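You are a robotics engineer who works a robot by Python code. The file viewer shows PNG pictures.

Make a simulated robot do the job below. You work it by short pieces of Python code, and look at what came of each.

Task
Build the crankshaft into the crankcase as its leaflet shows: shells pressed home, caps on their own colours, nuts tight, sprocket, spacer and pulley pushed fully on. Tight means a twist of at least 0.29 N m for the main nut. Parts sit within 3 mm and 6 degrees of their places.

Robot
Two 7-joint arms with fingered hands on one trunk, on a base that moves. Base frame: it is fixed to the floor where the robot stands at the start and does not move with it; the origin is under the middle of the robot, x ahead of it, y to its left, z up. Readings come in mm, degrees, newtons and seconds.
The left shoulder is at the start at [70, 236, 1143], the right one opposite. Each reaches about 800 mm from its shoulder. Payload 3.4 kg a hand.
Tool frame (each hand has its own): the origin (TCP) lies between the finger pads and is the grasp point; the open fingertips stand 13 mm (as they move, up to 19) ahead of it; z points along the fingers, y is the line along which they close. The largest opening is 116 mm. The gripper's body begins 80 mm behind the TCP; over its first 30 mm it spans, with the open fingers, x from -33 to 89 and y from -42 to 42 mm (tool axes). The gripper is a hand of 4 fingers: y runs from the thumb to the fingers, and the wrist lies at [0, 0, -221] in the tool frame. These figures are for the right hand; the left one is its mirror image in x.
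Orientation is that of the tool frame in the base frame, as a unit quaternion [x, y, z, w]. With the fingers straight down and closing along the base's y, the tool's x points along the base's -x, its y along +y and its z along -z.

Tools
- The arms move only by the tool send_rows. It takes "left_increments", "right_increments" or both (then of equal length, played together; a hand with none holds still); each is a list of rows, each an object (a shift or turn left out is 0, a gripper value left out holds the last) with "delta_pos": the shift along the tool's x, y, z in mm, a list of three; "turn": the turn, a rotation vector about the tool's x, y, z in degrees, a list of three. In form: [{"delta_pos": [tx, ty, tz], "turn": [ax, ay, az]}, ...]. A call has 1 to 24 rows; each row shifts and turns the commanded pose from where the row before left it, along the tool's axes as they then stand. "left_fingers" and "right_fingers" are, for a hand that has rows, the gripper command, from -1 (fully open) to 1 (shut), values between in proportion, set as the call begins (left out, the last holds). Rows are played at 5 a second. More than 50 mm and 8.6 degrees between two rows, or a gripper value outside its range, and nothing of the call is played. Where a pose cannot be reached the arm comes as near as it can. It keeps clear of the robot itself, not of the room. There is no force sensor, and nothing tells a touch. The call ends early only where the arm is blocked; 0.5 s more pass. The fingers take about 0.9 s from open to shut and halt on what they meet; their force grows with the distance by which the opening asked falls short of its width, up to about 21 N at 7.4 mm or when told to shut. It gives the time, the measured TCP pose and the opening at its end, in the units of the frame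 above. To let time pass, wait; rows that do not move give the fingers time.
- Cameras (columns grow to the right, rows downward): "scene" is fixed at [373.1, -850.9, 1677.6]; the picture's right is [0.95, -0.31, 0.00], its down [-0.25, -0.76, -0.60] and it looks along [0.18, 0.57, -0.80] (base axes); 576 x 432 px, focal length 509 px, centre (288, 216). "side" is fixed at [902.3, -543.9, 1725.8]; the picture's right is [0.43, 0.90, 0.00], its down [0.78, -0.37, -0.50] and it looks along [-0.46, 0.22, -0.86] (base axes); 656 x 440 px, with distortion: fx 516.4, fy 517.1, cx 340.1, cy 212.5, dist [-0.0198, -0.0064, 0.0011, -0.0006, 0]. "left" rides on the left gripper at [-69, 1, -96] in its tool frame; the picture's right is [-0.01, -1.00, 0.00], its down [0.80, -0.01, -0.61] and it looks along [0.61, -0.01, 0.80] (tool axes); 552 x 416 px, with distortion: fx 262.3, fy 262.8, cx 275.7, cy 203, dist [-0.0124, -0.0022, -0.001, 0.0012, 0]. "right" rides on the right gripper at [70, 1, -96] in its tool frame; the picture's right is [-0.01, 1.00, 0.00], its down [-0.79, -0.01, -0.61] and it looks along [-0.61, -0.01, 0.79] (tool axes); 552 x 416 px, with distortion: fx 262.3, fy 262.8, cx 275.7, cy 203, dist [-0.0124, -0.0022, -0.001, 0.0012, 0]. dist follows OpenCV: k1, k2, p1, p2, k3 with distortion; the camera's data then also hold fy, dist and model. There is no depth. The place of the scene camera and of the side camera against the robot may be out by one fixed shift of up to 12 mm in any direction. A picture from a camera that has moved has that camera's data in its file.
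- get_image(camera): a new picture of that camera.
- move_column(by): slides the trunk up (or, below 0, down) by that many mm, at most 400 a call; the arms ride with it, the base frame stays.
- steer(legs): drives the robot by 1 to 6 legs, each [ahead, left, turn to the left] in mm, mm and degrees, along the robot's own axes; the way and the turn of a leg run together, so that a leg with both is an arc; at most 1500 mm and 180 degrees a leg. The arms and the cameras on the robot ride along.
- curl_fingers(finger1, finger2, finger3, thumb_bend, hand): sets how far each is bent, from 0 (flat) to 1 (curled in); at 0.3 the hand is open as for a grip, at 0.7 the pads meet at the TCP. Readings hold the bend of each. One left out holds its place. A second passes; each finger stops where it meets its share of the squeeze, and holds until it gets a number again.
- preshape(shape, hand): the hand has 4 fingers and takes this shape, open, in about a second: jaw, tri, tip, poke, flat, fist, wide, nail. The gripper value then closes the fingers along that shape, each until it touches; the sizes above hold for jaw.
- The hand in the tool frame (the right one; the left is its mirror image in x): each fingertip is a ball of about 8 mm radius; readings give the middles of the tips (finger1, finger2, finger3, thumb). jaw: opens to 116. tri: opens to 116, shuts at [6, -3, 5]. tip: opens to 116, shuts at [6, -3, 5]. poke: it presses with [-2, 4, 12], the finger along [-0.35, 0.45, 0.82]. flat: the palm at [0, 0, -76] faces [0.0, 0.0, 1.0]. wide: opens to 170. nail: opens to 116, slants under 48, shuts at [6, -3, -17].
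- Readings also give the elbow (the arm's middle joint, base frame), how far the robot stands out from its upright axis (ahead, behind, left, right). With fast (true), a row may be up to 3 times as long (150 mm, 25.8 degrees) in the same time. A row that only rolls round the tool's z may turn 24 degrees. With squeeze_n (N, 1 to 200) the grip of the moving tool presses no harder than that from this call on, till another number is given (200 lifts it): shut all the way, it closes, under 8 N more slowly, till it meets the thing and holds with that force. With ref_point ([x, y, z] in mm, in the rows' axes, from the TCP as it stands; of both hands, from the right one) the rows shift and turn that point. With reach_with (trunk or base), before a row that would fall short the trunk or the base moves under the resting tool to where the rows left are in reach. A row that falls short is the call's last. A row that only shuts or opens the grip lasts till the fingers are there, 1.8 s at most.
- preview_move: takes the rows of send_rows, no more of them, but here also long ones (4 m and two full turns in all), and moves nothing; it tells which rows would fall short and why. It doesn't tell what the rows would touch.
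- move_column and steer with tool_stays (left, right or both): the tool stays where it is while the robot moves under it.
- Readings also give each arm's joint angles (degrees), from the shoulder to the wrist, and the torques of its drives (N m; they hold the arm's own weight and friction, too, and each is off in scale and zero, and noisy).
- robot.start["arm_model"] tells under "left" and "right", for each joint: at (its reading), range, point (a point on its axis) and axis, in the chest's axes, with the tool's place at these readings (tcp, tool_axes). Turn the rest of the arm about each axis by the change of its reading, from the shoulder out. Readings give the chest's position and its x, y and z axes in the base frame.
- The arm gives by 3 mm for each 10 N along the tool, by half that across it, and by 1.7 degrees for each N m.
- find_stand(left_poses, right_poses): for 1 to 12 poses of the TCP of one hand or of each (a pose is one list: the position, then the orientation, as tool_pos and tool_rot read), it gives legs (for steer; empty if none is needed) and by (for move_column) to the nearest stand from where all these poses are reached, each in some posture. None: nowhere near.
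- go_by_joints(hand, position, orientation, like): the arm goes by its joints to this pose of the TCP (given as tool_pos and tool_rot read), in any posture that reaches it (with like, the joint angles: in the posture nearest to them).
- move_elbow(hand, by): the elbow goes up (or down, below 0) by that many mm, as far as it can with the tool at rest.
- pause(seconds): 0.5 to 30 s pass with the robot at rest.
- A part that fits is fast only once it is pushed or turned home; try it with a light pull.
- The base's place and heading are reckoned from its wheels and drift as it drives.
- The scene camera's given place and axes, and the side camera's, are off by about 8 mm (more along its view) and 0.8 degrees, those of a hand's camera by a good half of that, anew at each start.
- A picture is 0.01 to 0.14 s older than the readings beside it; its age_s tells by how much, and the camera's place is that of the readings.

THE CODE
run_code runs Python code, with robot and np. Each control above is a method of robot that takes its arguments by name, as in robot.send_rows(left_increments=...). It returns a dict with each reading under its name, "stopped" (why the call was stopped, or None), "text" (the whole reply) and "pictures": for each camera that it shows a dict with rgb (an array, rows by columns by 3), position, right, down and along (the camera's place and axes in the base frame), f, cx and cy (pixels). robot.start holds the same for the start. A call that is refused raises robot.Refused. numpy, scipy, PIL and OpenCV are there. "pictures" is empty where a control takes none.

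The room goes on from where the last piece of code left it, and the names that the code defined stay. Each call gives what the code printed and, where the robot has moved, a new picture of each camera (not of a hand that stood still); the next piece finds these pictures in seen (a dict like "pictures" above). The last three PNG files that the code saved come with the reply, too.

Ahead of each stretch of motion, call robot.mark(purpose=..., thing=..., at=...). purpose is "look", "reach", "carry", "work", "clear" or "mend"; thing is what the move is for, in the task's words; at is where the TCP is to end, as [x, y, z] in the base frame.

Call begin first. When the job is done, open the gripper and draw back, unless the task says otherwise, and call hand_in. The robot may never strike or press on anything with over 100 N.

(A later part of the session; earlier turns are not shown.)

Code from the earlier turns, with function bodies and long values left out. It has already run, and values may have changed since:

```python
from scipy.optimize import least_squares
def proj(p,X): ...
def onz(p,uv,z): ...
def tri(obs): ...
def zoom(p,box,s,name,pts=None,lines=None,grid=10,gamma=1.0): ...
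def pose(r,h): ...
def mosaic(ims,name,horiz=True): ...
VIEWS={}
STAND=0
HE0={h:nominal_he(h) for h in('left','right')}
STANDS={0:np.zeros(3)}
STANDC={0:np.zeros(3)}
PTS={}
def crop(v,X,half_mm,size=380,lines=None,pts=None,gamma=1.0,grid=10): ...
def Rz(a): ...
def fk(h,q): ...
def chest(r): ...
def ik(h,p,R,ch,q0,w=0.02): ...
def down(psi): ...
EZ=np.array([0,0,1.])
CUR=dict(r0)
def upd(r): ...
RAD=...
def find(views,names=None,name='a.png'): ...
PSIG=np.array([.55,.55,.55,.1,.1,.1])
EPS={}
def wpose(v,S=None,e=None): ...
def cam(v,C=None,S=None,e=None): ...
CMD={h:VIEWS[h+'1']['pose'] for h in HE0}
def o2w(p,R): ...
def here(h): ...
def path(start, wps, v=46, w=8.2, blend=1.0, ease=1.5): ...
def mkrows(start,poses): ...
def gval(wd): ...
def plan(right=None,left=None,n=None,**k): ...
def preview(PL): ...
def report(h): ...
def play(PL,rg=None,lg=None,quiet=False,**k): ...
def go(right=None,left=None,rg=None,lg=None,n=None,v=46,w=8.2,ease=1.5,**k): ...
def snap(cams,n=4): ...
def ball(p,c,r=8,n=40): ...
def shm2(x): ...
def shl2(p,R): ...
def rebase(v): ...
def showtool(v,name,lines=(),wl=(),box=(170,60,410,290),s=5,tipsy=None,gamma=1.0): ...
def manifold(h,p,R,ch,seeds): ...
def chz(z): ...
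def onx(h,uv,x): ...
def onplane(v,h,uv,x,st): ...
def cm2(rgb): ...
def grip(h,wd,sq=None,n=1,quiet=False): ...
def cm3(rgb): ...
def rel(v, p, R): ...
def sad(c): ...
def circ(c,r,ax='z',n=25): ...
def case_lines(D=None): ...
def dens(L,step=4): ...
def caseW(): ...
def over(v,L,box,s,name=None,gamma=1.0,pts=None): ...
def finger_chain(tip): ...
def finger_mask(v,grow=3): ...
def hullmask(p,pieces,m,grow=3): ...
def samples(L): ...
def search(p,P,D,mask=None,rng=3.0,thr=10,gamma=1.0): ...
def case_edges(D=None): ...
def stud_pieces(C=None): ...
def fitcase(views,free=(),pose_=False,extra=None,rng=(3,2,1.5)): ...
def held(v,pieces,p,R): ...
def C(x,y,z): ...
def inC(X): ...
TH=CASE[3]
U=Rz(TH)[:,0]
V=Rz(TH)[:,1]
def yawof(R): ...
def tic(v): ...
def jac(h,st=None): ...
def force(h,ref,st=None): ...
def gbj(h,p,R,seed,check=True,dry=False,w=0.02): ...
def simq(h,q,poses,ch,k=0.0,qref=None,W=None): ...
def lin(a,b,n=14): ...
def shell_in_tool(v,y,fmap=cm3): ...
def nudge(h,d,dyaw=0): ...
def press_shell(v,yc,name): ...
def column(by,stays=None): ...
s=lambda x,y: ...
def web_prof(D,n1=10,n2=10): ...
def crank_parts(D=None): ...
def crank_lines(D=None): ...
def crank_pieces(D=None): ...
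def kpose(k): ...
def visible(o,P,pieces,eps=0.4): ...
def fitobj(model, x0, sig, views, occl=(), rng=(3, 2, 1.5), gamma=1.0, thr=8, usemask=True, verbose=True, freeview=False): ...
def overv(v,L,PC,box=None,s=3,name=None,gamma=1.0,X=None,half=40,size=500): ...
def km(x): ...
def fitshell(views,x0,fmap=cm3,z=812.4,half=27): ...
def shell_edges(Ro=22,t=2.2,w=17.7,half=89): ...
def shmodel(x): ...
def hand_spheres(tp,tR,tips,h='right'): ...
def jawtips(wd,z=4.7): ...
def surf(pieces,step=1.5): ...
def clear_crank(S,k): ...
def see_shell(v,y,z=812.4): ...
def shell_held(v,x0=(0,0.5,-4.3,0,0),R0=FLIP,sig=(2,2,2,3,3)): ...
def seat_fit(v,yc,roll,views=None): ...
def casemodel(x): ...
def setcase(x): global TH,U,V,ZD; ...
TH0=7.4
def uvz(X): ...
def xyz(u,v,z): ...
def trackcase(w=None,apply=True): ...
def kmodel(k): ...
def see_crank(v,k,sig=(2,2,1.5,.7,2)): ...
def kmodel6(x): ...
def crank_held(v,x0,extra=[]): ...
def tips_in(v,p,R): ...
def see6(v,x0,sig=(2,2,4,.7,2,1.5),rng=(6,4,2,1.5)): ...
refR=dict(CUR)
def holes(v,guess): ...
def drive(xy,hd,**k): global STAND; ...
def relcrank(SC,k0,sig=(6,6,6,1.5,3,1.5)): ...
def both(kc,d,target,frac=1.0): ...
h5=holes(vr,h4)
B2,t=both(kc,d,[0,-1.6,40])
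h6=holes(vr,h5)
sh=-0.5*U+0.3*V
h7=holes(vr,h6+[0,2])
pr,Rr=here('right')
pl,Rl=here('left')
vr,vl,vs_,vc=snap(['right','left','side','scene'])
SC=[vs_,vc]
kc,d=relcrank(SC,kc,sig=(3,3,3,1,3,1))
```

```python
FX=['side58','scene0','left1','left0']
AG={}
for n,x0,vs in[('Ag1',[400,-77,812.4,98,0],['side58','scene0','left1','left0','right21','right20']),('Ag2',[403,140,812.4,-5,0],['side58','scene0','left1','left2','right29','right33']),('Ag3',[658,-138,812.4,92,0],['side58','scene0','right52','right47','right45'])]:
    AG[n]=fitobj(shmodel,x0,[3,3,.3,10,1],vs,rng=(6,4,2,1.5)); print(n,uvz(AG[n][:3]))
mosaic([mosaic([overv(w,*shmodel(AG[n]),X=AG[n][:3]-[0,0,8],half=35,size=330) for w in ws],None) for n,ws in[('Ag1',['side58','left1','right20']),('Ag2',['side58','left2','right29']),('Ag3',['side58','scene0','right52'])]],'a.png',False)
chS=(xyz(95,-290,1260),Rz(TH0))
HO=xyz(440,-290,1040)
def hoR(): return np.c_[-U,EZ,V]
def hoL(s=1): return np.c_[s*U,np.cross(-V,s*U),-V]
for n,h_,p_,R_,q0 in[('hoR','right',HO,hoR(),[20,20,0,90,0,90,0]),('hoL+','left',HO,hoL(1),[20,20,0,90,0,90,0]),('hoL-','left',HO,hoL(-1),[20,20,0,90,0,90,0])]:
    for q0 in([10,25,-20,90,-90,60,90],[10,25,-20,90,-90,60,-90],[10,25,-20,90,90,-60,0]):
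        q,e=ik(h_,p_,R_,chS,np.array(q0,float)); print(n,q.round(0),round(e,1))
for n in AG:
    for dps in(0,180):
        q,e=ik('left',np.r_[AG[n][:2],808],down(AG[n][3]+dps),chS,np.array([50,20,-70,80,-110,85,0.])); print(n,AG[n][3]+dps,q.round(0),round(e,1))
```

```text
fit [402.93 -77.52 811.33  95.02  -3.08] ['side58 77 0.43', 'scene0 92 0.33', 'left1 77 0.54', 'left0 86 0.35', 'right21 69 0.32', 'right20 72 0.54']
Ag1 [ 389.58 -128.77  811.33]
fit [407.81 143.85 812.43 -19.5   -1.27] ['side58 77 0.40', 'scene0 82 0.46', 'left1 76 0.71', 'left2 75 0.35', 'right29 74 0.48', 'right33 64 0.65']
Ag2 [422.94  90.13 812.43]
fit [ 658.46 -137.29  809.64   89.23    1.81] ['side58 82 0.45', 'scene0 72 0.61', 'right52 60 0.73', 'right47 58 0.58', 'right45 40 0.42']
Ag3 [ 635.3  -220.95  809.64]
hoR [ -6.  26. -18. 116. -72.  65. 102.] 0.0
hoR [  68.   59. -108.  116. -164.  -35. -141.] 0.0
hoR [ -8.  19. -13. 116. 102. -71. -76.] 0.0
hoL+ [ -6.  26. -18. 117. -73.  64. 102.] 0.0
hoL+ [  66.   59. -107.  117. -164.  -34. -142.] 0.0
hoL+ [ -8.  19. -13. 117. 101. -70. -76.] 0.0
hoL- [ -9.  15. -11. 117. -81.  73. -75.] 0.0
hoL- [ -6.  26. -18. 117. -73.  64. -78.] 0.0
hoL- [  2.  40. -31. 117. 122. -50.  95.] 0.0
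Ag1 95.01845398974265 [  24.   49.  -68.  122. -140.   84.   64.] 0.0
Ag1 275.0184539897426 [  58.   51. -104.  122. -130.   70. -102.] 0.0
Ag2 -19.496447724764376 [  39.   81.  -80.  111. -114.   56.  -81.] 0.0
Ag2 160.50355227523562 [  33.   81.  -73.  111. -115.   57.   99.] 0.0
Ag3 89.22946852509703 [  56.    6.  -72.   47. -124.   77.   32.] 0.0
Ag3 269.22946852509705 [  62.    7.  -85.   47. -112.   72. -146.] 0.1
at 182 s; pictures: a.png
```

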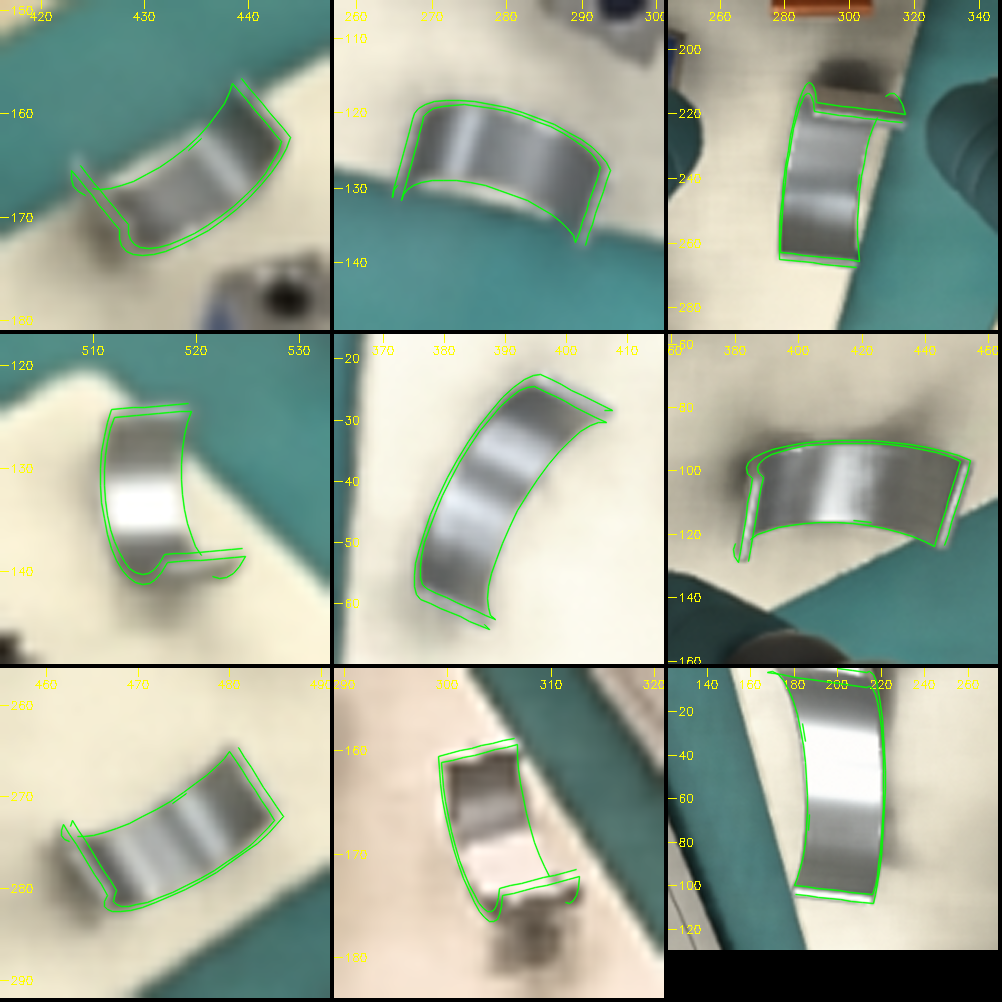

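```python
import inspect
from PIL import Image
for v in ['scene58','side58']:
    im=Image.fromarray(VIEWS[v]['pic']['rgb'].astype(np.uint8)); im.resize((im.width*2,im.height*2),Image.LANCZOS).save(f'/tmp/{v}.png')
print(STANDS, STANDC, EPS if len(str(EPS))<500 else len(EPS))
print({k:CUR[k] for k in CUR if k!='text'})
```

```text
nd': [0.52, 0.52, 0.52, 0.52], 'left_fingertips': [[-19.3, 34.5, 4.7], [18.9, 34.5, 4.7], [19.3, -34.5, 4.2], [-18.9, -33.7, 4.7]], 'left_joint angles': [94.5, 29.1, -100.7, 73.9, -83.9, 82.6, 27.0], 'left_joint torques': [9.22, -1.24, 5.21, -0.97, -0.15, -0.07, 0.01], 'left_elbow': [245.9, -357.5, 1385.3], 'right_tool_pos': [589.3, -747.6, 1136.6], 'right_tool_rot': [-0.644, 0.765, -0.002, 0.001], 'right_grip_width': 87.5, 'right_shape': 'jaw', 'right_bend': [0.4, 0.4, 0.39, 0.4], 'right_fingertips': [[18.8, 52.3, 5.5], [-19.6, 51.5, 4.5], [-19.0, -52.0, 4.0], [19.4, -51.3, 5.1]], 'right_joint angles': [72.7, 35.8, -69.8, 95.3, -103.6, 100.8, 87.4], 'right_joint torques': [12.84, 1.39, 5.77, 1.67, 0.01, 0.03, 0.01], 'right_elbow': [493.2, -1034.6, 1310.3], 'trunk travel left (down, up)': [-875.0, 65.0], 'robot x, y, heading': [81.1, -801.0, 21.6], 'stands out': [634.0, 263.0, 415.0, 447.0], 'chest position': [79.5, -796.8, 1371.3], 'chest axes': [[0.9275, 0.3738, -0.0035], [-0.3738, 0.9275, 0.0001], [0.0032, 0.0012, 1.0]], 'pictures': {'scene': {'position': array([ 373.1, -850.9, 1677.6]), 'right': array([ 0.95, -0.31,  0.  ]), 'down': array([-0.25, -0.76, -0.6 ]), 'along': array([ 0.18,  0.57, -0.8 ]), 'f': 509.1, 'cx': 288.0, 'cy': 216.0, 'age_s': 0.051, 'rgb': array([[[  2,   0,   2],
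        [  1,   1,   1],
        [  1,   1,   1],
        ...,
        [189, 159, 122],
        [189, 159, 122],
        [188, 158, 122]],

       [[  6,   5,   5],
        [  4,   4,   4],
        [  3,   4,   3],
        ...,
        [189, 158, 122],
        [191, 160, 124],
        [190, 159, 122]],

       [[  6,   5,   5],
        [  5,   5,   5],
        [  4,   4,   3],
        ...,
        [189, 158, 122],
        [190, 158, 122],
        [192, 160, 123]],

       ...,

       [[222, 191, 151],
        [221, 190, 150],
        [222, 190, 150],
        ...,
        [217, 168,  53],
        [217, 168,  53],
        [218, 169,  53]],

       [[221, 190, 150],
        [222, 190, 151],
        [222, 190, 151],
        ...,
        [215, 167,  54],
        [217, 168,  55],
        [218, 169,  55]],

       [[221, 189, 150],
        [221, 189, 150],
        [222, 190, 151],
        ...,
        [214, 166,  55],
        [214, 165,  54],
        [216, 166,  55]]], shape=(432, 576, 3), dtype=uint8)}, 'right': {'position': array([ 229. , -458.9, 1239.7]), 'right': array([ 0.01,  1.  , -0.  ]), 'down': array([ 0.79, -0.01,  0.61]), 'along': array([ 0.61, -0.01, -0.79]), 'f': 262.3, 'cx': 275.7, 'cy': 203.0, 'fy': 262.8, 'dist': array([-0.01, -0.  , -0.  ,  0.  ,  0.  ]), 'model': 'radial', 'age_s': 0.031, 'rgb': array([[[230, 212, 172],
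        [231, 213, 173],
        [233, 214, 175],
        ...,
        [219, 196, 157],
        [218, 196, 155],
        [218, 197, 156]],

       [[231, 212, 173],
        [231, 213, 174],
        [232, 213, 175],
        ...,
        [221, 198, 159],
        [220, 197, 157],
        [220, 197, 157]],

       [[232, 212, 173],
        [233, 213, 175],
        [233, 215, 177],
        ...,
        [223, 201, 161],
        [223, 201, 161],
        [223, 200, 161]],

       ...,

       [[ 74,  92,  92],
        [ 72,  91,  90],
        [ 74,  93,  92],
        ...,
        [ 48,  45,  41],
        [ 48,  44,  40],
        [ 49,  46,  42]],

       [[ 73,  92,  92],
        [ 73,  92,  92],
        [ 74,  93,  92],
        ...,
        [ 48,  46,  41],
        [ 47,  45,  41],
        [ 47,  45,  40]],

       [[ 72,  91,  91],
        [ 73,  92,  92],
        [ 75,  94,  93],
        ...,
        [ 46,  45,  41],
        [ 46,  44,  39],
        [ 48,  45,  41]]], shape=(416, 552, 3), dtype=uint8)}, 'left': {'position': array([ 480.8,  -23.5, 1220.4]), 'right': array([ 0.01, -1.  , -0.  ]), 'down': array([-0.79, -0.01,  0.61]), 'along': array([-0.61, -0.  , -0.79]), 'f': 262.3, 'cx': 275.7, 'cy': 203.0, 'fy': 262.8, 'dist': array([-0.01, -0.  , -0.  ,  0.  ,  0.  ]), 'model': 'radial', 'age_s': 0.031, 'rgb': array([[[ 97, 118, 166],
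        [ 97, 118, 166],
        [ 95, 115, 161],
        ...,
        [ 98, 163, 164],
        [ 98, 163, 164],
        [ 97, 162, 164]],

       [[ 98, 119, 168],
        [ 95, 116, 165],
        [ 94, 115, 163],
        ...,
        [ 96, 161, 161],
        [ 99, 164, 165],
        [ 97, 162, 163]],

       [[ 97, 119, 168],
        [ 96, 118, 167],
        [ 95, 116, 165],
        ...,
        [ 98, 163, 163],
        [ 98, 163, 164],
        [ 98, 162, 163]],

       ...,

       [[114, 132, 134],
        [114, 132, 134],
        [113, 131, 133],
        ...,
        [184, 209, 218],
        [168, 189, 196],
        [135, 153, 158]],

       [[116, 135, 137],
        [114, 134, 136],
        [113, 133, 135],
        ...,
        [184, 211, 223],
        [186, 211, 221],
        [180, 204, 213]],

       [[116, 137, 139],
        [116, 137, 138],
        [115, 135, 137],
        ...,
        [181, 209, 222],
        [186, 213, 225],
        [189, 216, 227]]], shape=(416, 552, 3), dtype=uint8)}, 'side': {'position': array([ 902.3, -543.9, 1725.8]), 'right': array([0.43, 0.9 , 0.  ]), 'down': array([ 0.78, -0.37, -0.5 ]), 'along': array([-0.46,  0.22, -0.86]), 'f': 516.4, 'cx': 340.1, 'cy': 212.5, 'fy': 517.1, 'dist': array([-0.02, -0.01,  0.  , -0.  ,  0.  ]), 'model': 'radial', 'age_s': 0.047, 'rgb': array([[[115, 110,  94],
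        [112, 107,  91],
        [110, 105,  88],
        ...,
        [124,  93,  50],
        [127,  96,  52],
        [127,  95,  52]],

       [[115, 111,  93],
        [115, 110,  92],
        [112, 107,  90],
        ...,
        [124,  94,  52],
        [125,  94,  51],
        [127,  95,  52]],

       [[120, 116,  97],
        [120, 115,  97],
        [116, 112,  94],
        ...,
        [122,  92,  52],
        [126,  95,  53],
        [126,  94,  51]],

       ...,

       [[ 71, 127, 124],
        [ 70, 126, 123],
        [ 71, 126, 122],
        ...,
        [230, 211, 172],
        [230, 211, 173],
        [229, 211, 172]],

       [[ 71, 126, 123],
        [ 70, 125, 122],
        [ 70, 126, 122],
        ...,
        [228, 210, 171],
        [228, 210, 171],
        [230, 212, 173]],

       [[ 70, 125, 123],
        [ 70, 126, 124],
        [ 69, 126, 122],
        ...,
        [228, 209, 171],
        [228, 209, 171],
        [228, 210, 171]]], shape=(440, 656, 3), dtype=uint8)}}, 'arm_model': {'left': {'at': [107.52, 8.52, -73.75, 82.61, -74.25, 110.16, -10.6], 'range': [[-66.0, 170.0], [-23.0, 147.0], [-147.0, 147.0], [2.0, 144.0], [-164.0, 164.0], [-115.0, 115.0], [-172.0, 172.0]], 'point': [[67.7, 171.1, -0.1], [67.7, 238.0, -0.2], [145.1, 250.2, 24.4], [327.0, 251.5, 90.6], [370.2, 169.7, 131.7], [405.7, -20.6, 203.4], [405.8, -20.7, 148.4]], 'axis': [[0.0, -1.0, 0.0017], [-0.303, 0.0016, 0.953], [-0.9425, -0.1487, -0.2994], [0.3304, -0.2783, -0.9019], [-0.1716, 0.9219, -0.3473], [0.983, 0.1838, 0.0024], [-0.0029, 0.0024, 1.0]], 'slides': [False, False, False, False, False, False, False], 'tcp': [406.3, -21.1, -18.0], 'tool_axes': [[-1.0, 0.0001, -0.0029], [0.0001, 1.0, -0.0024], [0.0029, -0.0024, -1.0]]}, 'right': {'at': [44.44, 110.96, -13.78, 107.6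, -63.82, 114.76, 102.79], 'range': [[-66.0, 170.0], [-23.0, 147.0], [-147.0, 147.0], [2.0, 144.0], [-164.0, 164.0], [-115.0, 115.0], [-172.0, 172.0]], 'point': [[67.7, -167.3, 0.5], [67.7, -234.2, 0.6], [47.2, -310.8, 21.7], [23.4, -491.9, 85.7], [109.8, -498.5, 138.2], [292.3, -456.8, 225.1], [292.5, -457.0, 170.1]], 'axis': [[0.0, -1.0, 0.0017], [-0.7126, -0.0012, -0.7016], [-0.2509, -0.9334, 0.2564], [-0.4666, 0.3487, 0.8128], [0.8843, 0.2019, 0.421], [-0.2214, 0.9752, -0.0026], [0.003, -0.002, -1.0]], 'slides': [False, False, False, False, False, False, False], 'tcp': [293.0, -457.3, 3.7], 'tool_axes': [[-1.0, -0.0001, -0.003], [-0.0001, 1.0, -0.002], [0.003, -0.002, -1.0]]}}, "left joints allow a turn about the tool's z of": [190.0, -150.0], "right joints allow a turn about the tool's z of": [90.0, -260.0]}
at 182 s; pictures: scene58.png, side58.png
```

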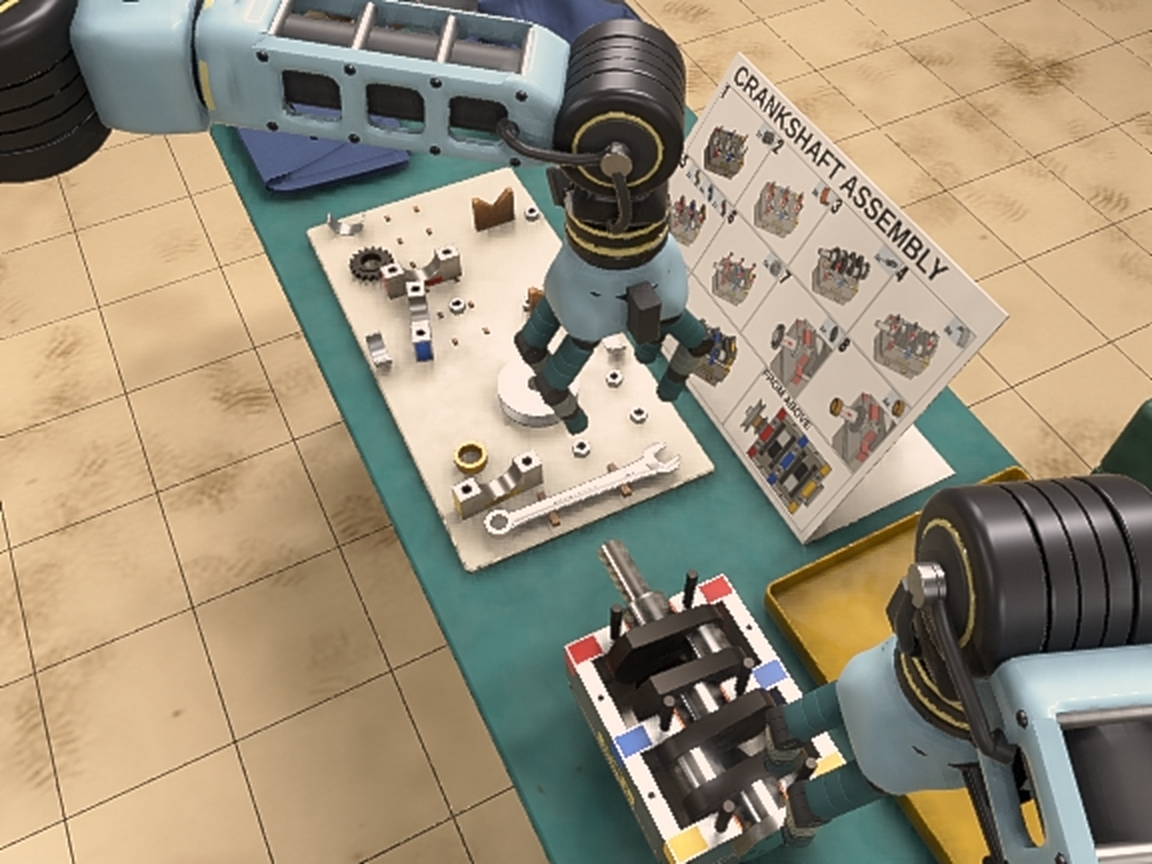

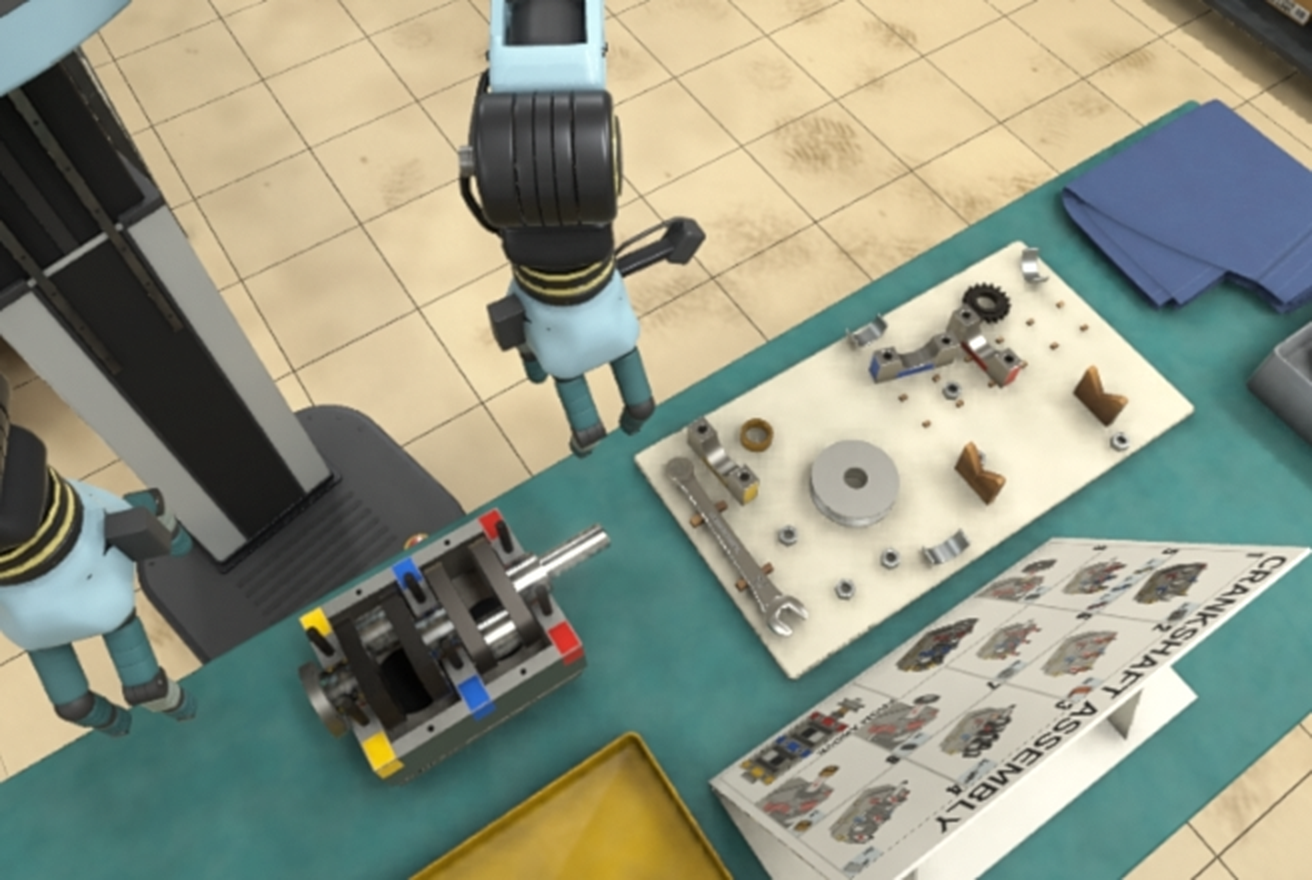

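```python
print([k for k in PTS if 'leaf' in k.lower() or k[0]=='L'], list(PTS))
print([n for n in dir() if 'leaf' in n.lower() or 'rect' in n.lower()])
zoom(cam('scene58'),(340,100,500,270),7,'a.png',grid=0)
zoom(cam('side58'),(360,280,600,440),5,'b.png',grid=0)
```

```text
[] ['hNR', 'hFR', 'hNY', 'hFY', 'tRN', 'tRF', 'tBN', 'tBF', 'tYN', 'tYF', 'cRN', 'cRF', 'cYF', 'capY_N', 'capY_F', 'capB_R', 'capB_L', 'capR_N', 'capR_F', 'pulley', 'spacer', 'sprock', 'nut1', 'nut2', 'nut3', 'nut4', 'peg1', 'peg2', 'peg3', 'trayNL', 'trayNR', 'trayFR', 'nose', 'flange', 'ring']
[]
at 182 s; pictures: a.png, b.png
```

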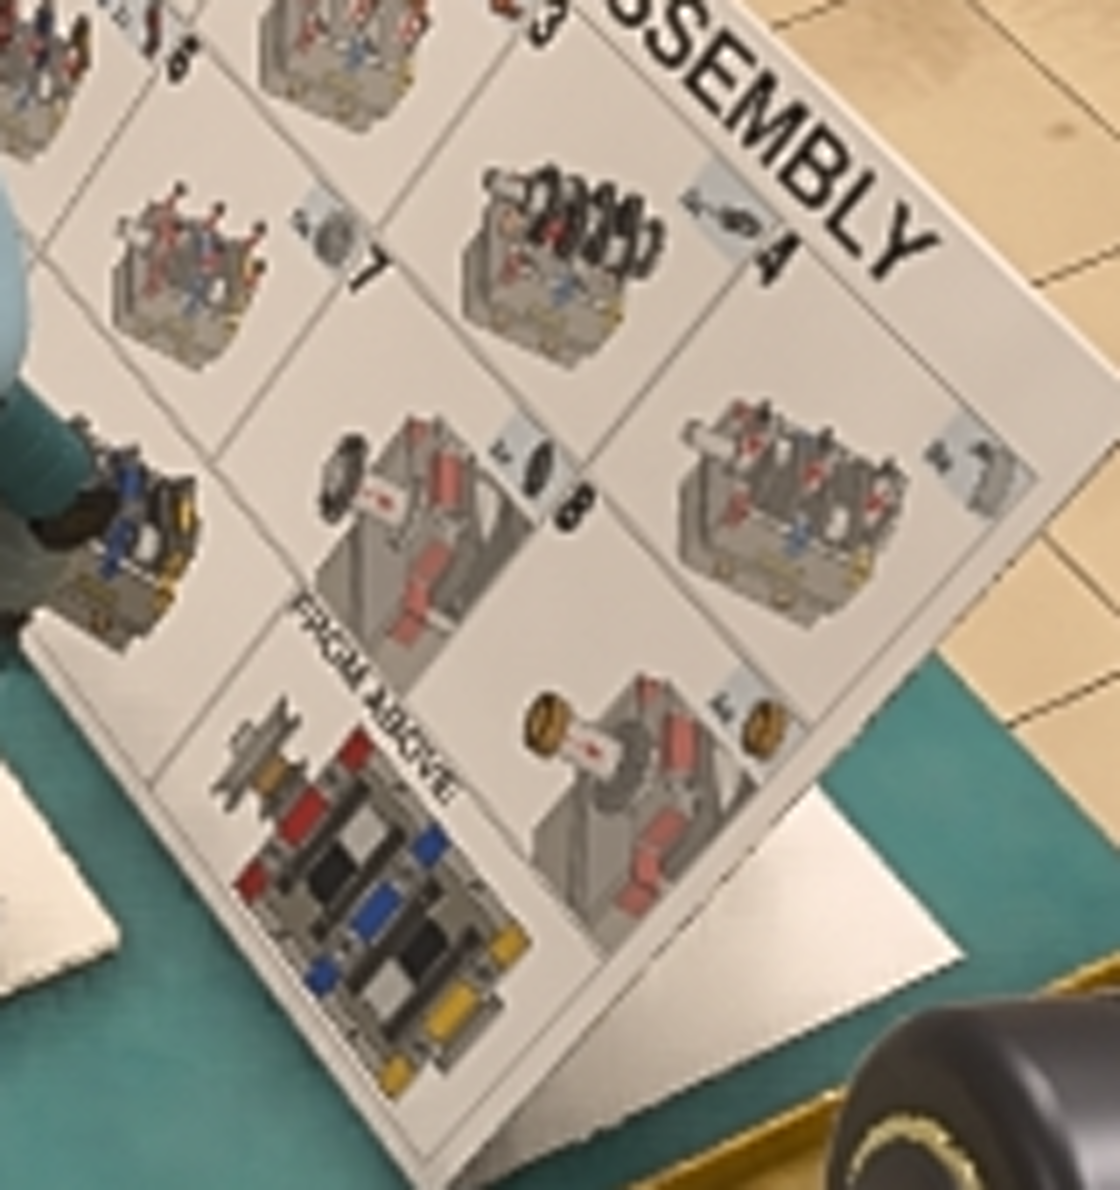

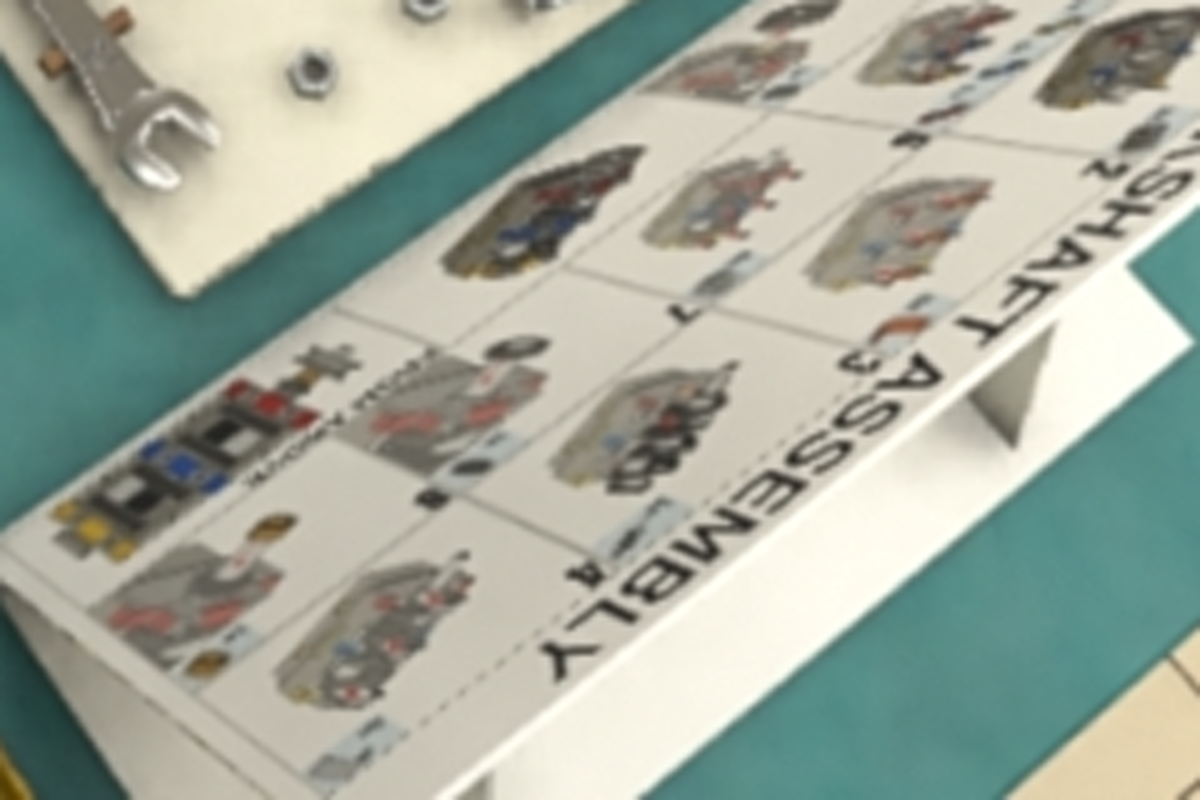

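```python
print(AG, HO, CUR['robot x, y, heading'], STANDS[2], xyz(95,-290,0))
def chest_at(xy,hd,z): return (np.array([xy[0],xy[1],z]),Rz(hd))
print(chest(CUR))
x,y,h=CUR['robot x, y, heading']; S2=xyz(95,-290,0); Rd=Rz(7.4-h)
P={hh:(Rd@(CMD[hh][0]-[x,y,0])+S2,Rd@CMD[hh][1]) for hh in HE0}
for hh in P: print(hh,uvz(P[hh][0]),yawof(P[hh][1]))
ch=chest_at(S2,7.4,1261)
def seq(start,wps,**k):
    f,N=path(start,wps,**k); return [f((i+1)/N) for i in range(N)]
a1=xyz(402.9,-77.5,0)
st=(P['left'][0]+[0,0,-110],P['left'][1])
s=seq(st,[(a1+[0,0,880],down(95)),(a1+[0,0,808],down(95))]); Q=simq('left',CUR['left_joint angles'],s,ch); print(len(s),Q[-1].round())
s=seq(s[-1],[(a1+[0,0,880],down(95)),(HO+V*17,hoL(1))]); Q=simq('left',Q[-1],s,ch); print(len(s),[q.round() for q in Q[::3]],Q[-1].round())
st=(P['right'][0]+[0,0,-110],P['right'][1])
s=seq(st,[(HO-V*80,hoR())]); Q=simq('right',CUR['right_joint angles'],s,ch); print(len(s),[q.round() for q in Q[::3]],Q[-1].round())
s=seq((HO-V*5,hoR()),[(HO-V*60,hoR()),(C(0,0,100),down(TH)),(C(0,0,40),down(TH))]); Q=simq('right',Q[-1],s,ch); print(len(s),[q.round() for q in Q[::3]],Q[-1].round())
```

```text
{'Ag1': array([402.93, -77.52, 811.33,  95.02,  -3.08]), 'Ag2': array([407.81, 143.85, 812.43, -19.5 ,  -1.27]), 'Ag3': array([ 658.46, -137.29,  809.64,   89.23,    1.81])} [ 473.69 -230.91 1040.  ] [81.1, -801.0, 21.6] [-2.58 -1.23 -0.26] [ 131.56 -275.35    0.  ]
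(array([  79.5, -796.8, 1371.3]), array([[ 0.93, -0.37,  0.  ],
       [ 0.37,  0.93,  0.  ],
       [-0.  ,  0.  ,  1.  ]]))
left [ 655.73 -130.09 1127.4 ] 81.0618724364501
right [ 588.08 -425.43 1136.8 ] 66.06187243645013
10 [  74.   56. -122.  121. -125.   59.   75.]
18 [array([  76.,   58., -121.,  124., -123.,   61.,   74.]), array([  84.,   64., -114.,  127., -100.,   64.,   69.]), array([  82.,   63., -108.,  118.,  -74.,   61.,   65.]), array([  76.,   63., -103.,  112.,  -52.,   57.,   63.]), array([ 68.,  64., -98., 111., -32.,  51.,  62.]), array([ 56.,  63., -92., 114., -11.,  40.,  57.])] [ 50.  63. -88. 117.  -1.  36.  52.]
15 [array([  72.,   35.,  -69.,   94., -102.,  100.,   88.]), array([ 64.,  42., -60.,  97., -88.,  93.,  93.]), array([ 51.,  50., -53., 101., -73.,  82.,  95.]), array([ 35.,  58., -46., 107., -56.,  68.,  92.]), array([ 15.,  62., -39., 112., -37.,  56.,  81.])] [  6.  62. -36. 114. -29.  53.  75.]
15 [array([ 12.,  54., -44., 116., -37.,  44.,  81.]), array([ 12.,  74., -38., 118., -37.,  50.,  86.]), array([ 20.,  86., -36., 119., -52.,  58., 102.]), array([ 25.,  88., -33., 118., -73.,  73., 114.]), array([ 28.,  84., -34., 116., -96.,  86., 119.])] [  24.   81.  -38.  113. -103.   81.  118.]
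at 182 s; pictures: none, as the robot has not moved
```

```python
sd=cam('side58'); sc=cam('scene58')
for n,a,b in [('foot right',(356,391),(403,271)),('top left',(654,274.5),(369,26))]:
    try: X=tri([(sd,a),(sc,b)]); print(n,X, uvz(X[0] if isinstance(X,tuple) else X))
    except Exception as e: print(e)
print(uvz(onz(sd,(526,270),788)),uvz(onz(sd,(356,391),788)),uvz(onz(sc,(403,271),788)))
```

```text
foot right (array([ 756.08, -441.54,  787.42]), [array([-0.6,  0.9]), array([-0.7, -0.6])]) [ 692.91 -535.24  787.42]
top left (array([ 838.42,   -5.98, 1046.37]), [array([-0.2,  0.3]), array([-0.1, -0.2])]) [ 830.67 -113.91 1046.37]
[ 683.22 -119.35  788.  ] [ 692.24 -533.65  788.  ] [ 693.19 -537.24  788.  ]
at 182 s; pictures: none, as the robot has not moved
```

```python
a3=AG['Ag3']
robot.mark(purpose='reach',thing='silver shell',at=[float(a3[0]),float(a3[1]),808.0])
drive(xyz(95,-290,0),7.4)
column(-110)
for hh in HE0: report(hh)
vs=snap(['left','right','side','scene']); print(vs)
```

```text
base [119.1, -277.9, 8.9] t 185.2
left t 187.1 w [ 651.8   -35.64 1018.2 ] meas-cmd [ 4.36 -0.64  0.8 ] [-0.17 -0.15 -0.59] grip 51.9 
   q [94.7, 29.0, -101.0, 73.7, -83.6, 82.5, 27.0] tq [9.57, -1.41, 5.25, -1.04, -0.1, -0.08, -0.03] chest z 1259.4
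right t 187.1 w [ 629.91 -339.84 1027.4 ] meas-cmd [ 5.   -2.69  0.6 ] [-0.19 -0.13 -0.31] grip 87.5 
   q [73.0, 35.8, -69.9, 95.3, -103.3, 100.9, 87.5] tq [12.98, 0.87, 5.64, 1.37, -0.02, -0.07, -0.02] chest z 1259.4
views ['left59', 'right59', 'side59', 'scene59']
['left59', 'right59', 'side59', 'scene59']
at 187 s; pictures: scene, right, left, side
```

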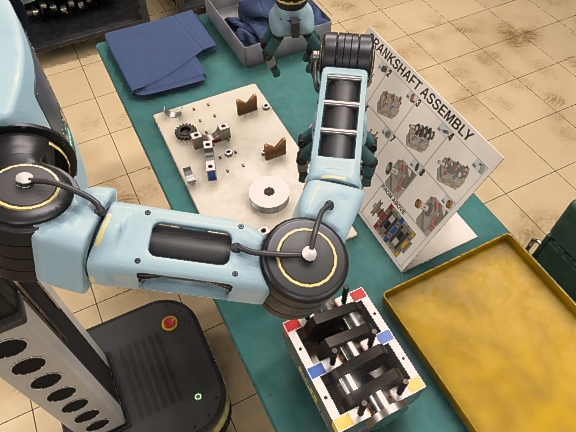

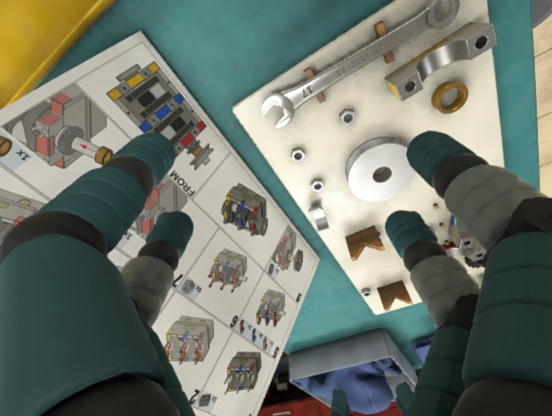

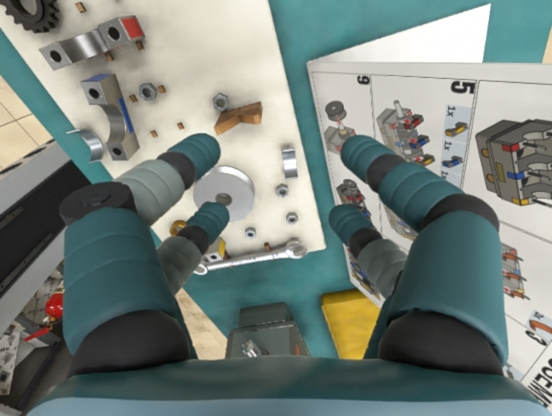

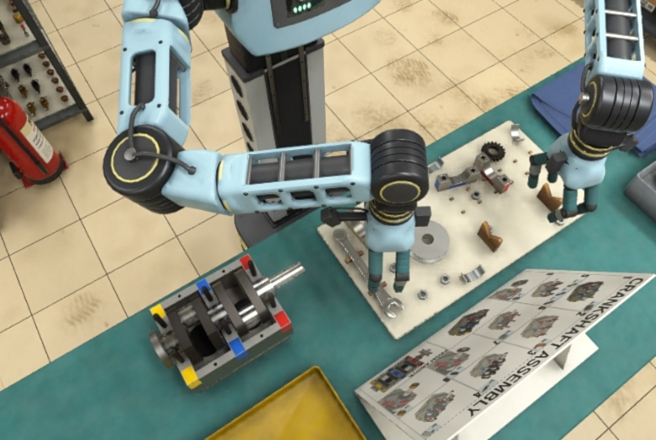

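```python
print(STAND, STANDS[STAND], list(RAD), {k:PTS[k].round(1) for k in PTS if k in RAD})
F=find(['right59','left59','side59'],[n for n in ['capY_N','capY_F','capB_R','capB_L','capR_N','capR_F','pulley','spacer','sprock','nut1','nut2','nut3','nut4'] if n in RAD])
```

```text
3 [-2.58 -1.23 -0.26] ['hNR', 'hFR', 'hNY', 'hFY', 'capY_N', 'capY_F', 'capB_R', 'capB_L', 'capR_N', 'capR_F', 'nut1', 'nut2', 'nut3', 'nut4', 'nut5', 'pulley'] {'hNR': array([ 493.3, -572.7,  900.6]), 'hFR': array([ 629.3, -555. ,  900.6]), 'hNY': array([ 503.7, -656.6,  900.6]), 'hFY': array([ 640.2, -638.7,  900.6]), 'capY_N': array([ 448. , -300.6,  825.8]), 'capY_F': array([ 514.5, -286.9,  825.8]), 'capB_R': array([451.9, -84.1, 825.7]), 'capB_L': array([462. , -16.8, 825.8]), 'capR_N': array([442.8,  21.7, 825.7]), 'capR_F': array([510.1,  30.6, 825.8]), 'pulley': array([ 555.5, -183.5,  812.1]), 'nut1': array([ 577.9, -269.3,  799.3]), 'nut2': array([ 651. , -246.9,  799.2]), 'nut3': array([ 642.4, -190.8,  799.2]), 'nut4': array([504.8, -29.6, 799.3])}
at 187 s; pictures: a.png
```

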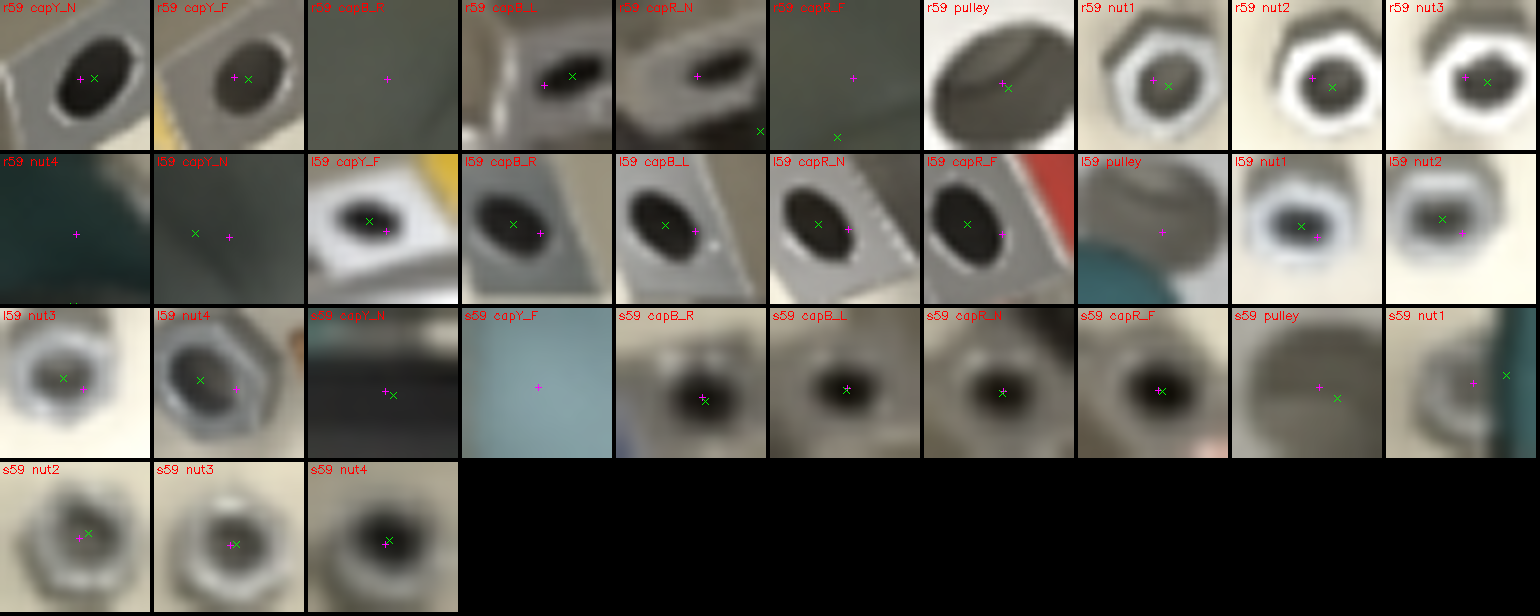

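```python
good=[('right59',n) for n in ['capY_N','capY_F','capB_L','nut1','nut2','nut3']]+[('left59',n) for n in ['capY_F','capB_R','capB_L','capR_N','capR_F','nut1','nut2','nut3','nut4']]
def fitstand(good,F,st=None):
    st=st or STAND; hv=sorted({v for v,n in good}); s0=STANDS[st].copy()
    def res(z):
        S=dict(STANDS); S[st]=z[:3]; E=z[3:].reshape(-1,6)
        return np.concatenate([(proj(cam(v,S=S,e=E[hv.index(v)]),PTS[n])[0]-F[v,n])/0.4 for v,n in good]+[(E/PSIG).ravel(),(z[:3]-s0)/[10,10,1]])
    s=least_squares(res,np.r_[s0,np.zeros(6*len(hv))]); print('stand',s.x[:3],'eps',s.x[3:].reshape(-1,6),'rms',np.sqrt(np.mean(s.fun[:2*len(good)]**2))*.4)
    STANDS[st]=s.x[:3]; EPS.update(zip(hv,s.x[3:].reshape(-1,6)))
fitstand(good,F); print(PSIG)
for v in ['left59','right59']: rebase(v); print(v,wpose(v)[0],uvz(wpose(v)[0]),yawof(wpose(v)[1]))
ch=chest(CUR); print(uvz(o2w(*ch)[0]),yawof(o2w(*ch)[1]@np.diag([-1,1,-1])))
trackcase('side59',apply=False)
y=fitobj(shmodel,np.r_[a3[:2],812.4,a3[3],0],[2,2,.3,3,2],['left59','right59','side59'],rng=(3,2,1.5)); 
L,PC=shmodel(y); mosaic([overv(v,L,PC,X=y[:3],half=35,size=400) for v in ['left59','right59','side59']],'a.png')
```

```text
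stand [-1.3  -2.96 -0.73] eps [[ 0.06 -0.14  0.12 -0.02  0.02  0.01]
 [-0.06  0.14  0.09  0.06  0.04 -0.  ]] rms 0.18242606628359875
[0.55 0.55 0.55 0.1  0.1  0.1 ]
left59 [ 656.04  -39.37 1018.22] [ 645.5  -123.53 1018.22] 81.29124567154184
right59 [ 632.23 -342.48 1027.65] [ 582.85 -421.05 1027.65] 66.55021499153466
[  88.57 -285.72 1259.4 ] 8.268977882770432
case moved [ 0.04  0.06 -0.    0.  ]
fit [ 658.27 -140.    811.03   89.42   -1.17] ['left59 92 0.21', 'right59 84 0.24', 'side59 82 0.40']
at 187 s; pictures: a.png
```

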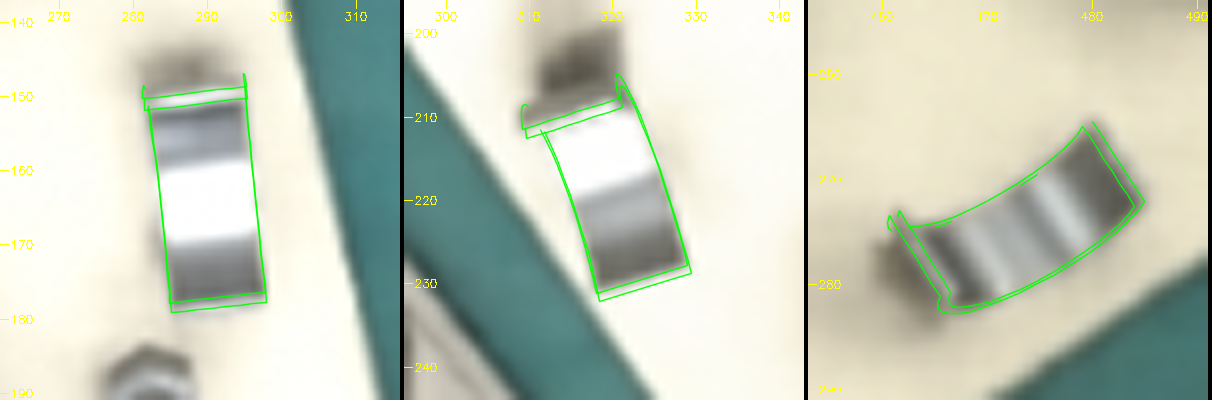

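```python
AG['Ag3']=y.copy()
def seqw(h,wps,**k): return plan(**{h:wps},**k)[h]
def armcheck(h,P,q=None,every=3,show=True):
    ch=chest(CUR); Q=simq(h,CUR[h+'_joint angles'] if q is None else q,P,ch)
    if show:
        for i in sorted(set(list(range(0,len(Q),every))+[len(Q)-1])):
            a,b,Jl=fk(h,Q[i]); f=lambda p:uvz(o2w(ch[0]+ch[1]@p,np.eye(3))[0]).round().astype(int)
            print(i,Q[i].round().astype(int),'elbow',f(Jl[3][0]),'wrist',f(Jl[5][0]),'tcp',f(a))
    return Q
r=upd(robot.preshape(shape='tip',hand='right')); print(CUR['right_fingertips'],CUR['right_bend'],CUR['right_grip_width'],CUR['clock'])
Q=armcheck('right',seqw('right',[(HO-V*90,hoR())]))
s=seqw('left',[(np.r_[y[:2],850],down(y[3]))]); Q=armcheck('left',s)
```

```text
[[19.3, 66.4, 4.6], [-18.5, 66.3, 4.2], [-19.2, -65.8, 4.2], [18.8, -64.3, 4.9]] [0.3, 0.3, 0.3, 0.31] 114.5 188.0
0 [  72   36  -69   95 -102  100   87] elbow [ 390 -657 1198] wrist [ 584 -427 1249] tcp [ 579 -420 1028]
3 [ 64  44 -60  97 -87  93  92] elbow [ 361 -688 1178] wrist [ 583 -487 1236] tcp [ 549 -411 1031]
6 [ 52  52 -53 101 -71  82  94] elbow [ 319 -720 1159] wrist [ 565 -545 1196] tcp [ 517 -402 1033]
9 [ 35  61 -46 106 -54  69  90] elbow [ 268 -746 1147] wrist [ 527 -586 1136] tcp [ 485 -393 1036]
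12 [ 15  66 -40 111 -32  57  78] elbow [ 219 -760 1141] wrist [ 470 -603 1068] tcp [ 453 -384 1039]
14 [  6  66 -37 113 -24  54  71] elbow [ 200 -761 1135] wrist [ 442 -601 1040] tcp [ 441 -380 1040]
0 [  94   27 -101   72  -84   81   28] elbow [ 407   57 1268] wrist [ 645 -130 1227] tcp [ 645 -131 1006]
3 [  82   14 -105   61  -89   71   37] elbow [ 421   -4 1214] wrist [ 638 -196 1118] tcp [ 638 -196  896]
5 [  76    6 -106   50  -90   68   38] elbow [ 418  -42 1186] wrist [ 635 -224 1071] tcp [ 635 -224  850]
at 188 s; pictures: scene, right, side
```

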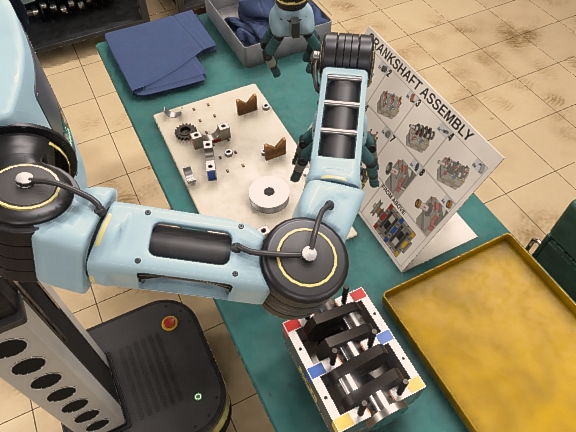

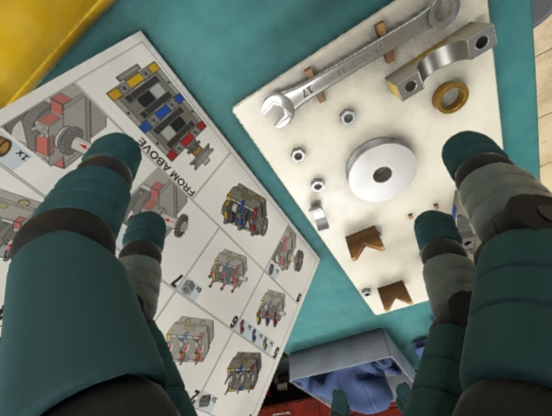

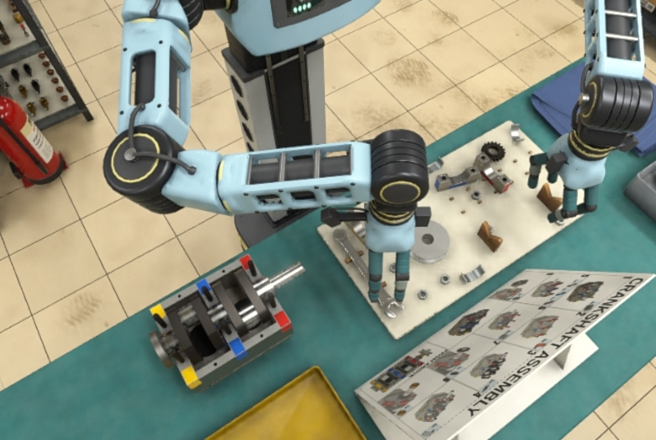

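```python
PL=plan(right=[(HO-V*90,hoR())])
PLl=plan(left=[(np.r_[y[:2],850],down(y[3]))],n=9)
n=len(PL['right']); PL['left']=PLl['left']+[PLl['left'][-1]]*(n-len(PLl['left']))
play(PL,rg=31,lg=31,squeeze_n=15)
print(CUR['right_fingertips'],CUR['right_bend'],CUR['left_fingertips'])
vs=snap(['left','right'])
y,d=see_shell(vs[0],AG['Ag3'])
L,PC=shmodel(y); showtool(vs[0],'a.png',wl=L,box=(190,60,370,240),s=4);
```

```text
right t 192.5 w [ 485.06 -319.52 1037.5 ] meas-cmd [-0.87  0.54 -2.5 ] [-0.15 -0.17 -0.11] grip 30.8 
   q [5.8, 65.6, -36.8, 113.8, -24.4, 53.0, 71.3] tq [6.07, 7.25, 4.92, 3.6, 0.81, 0.38, 0.07] chest z 1259.8
left t 192.5 w [ 659.17 -138.93  849.4 ] meas-cmd [ 0.89  1.08 -0.6 ] [-0.   -0.   -0.15] grip 30.5 
   q [75.9, 6.5, -105.7, 50.9, -90.4, 67.7, 37.5] tq [9.97, -1.21, 3.99, -0.04, -0.09, -0.02, -0.01] chest z 1259.8
[[19.0, 23.9, 4.8], [-18.7, 23.2, 4.7], [-18.5, -23.1, 5.3], [19.0, -23.9, 5.3]] [0.59, 0.6, 0.6, 0.6] [[-19.3, 23.9, 5.8], [18.9, 23.8, 4.4], [18.8, -23.0, 4.3], [-18.5, -22.9, 5.3]]
views ['left60', 'right60']
fit [ 658.76 -140.53  812.4    90.02    0.41] ['left60 90 0.36']
shell in tool [ 1.04  1.64 36.45] dyaw 0.6
at 193 s; pictures: scene, right, left, side, a.png
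```

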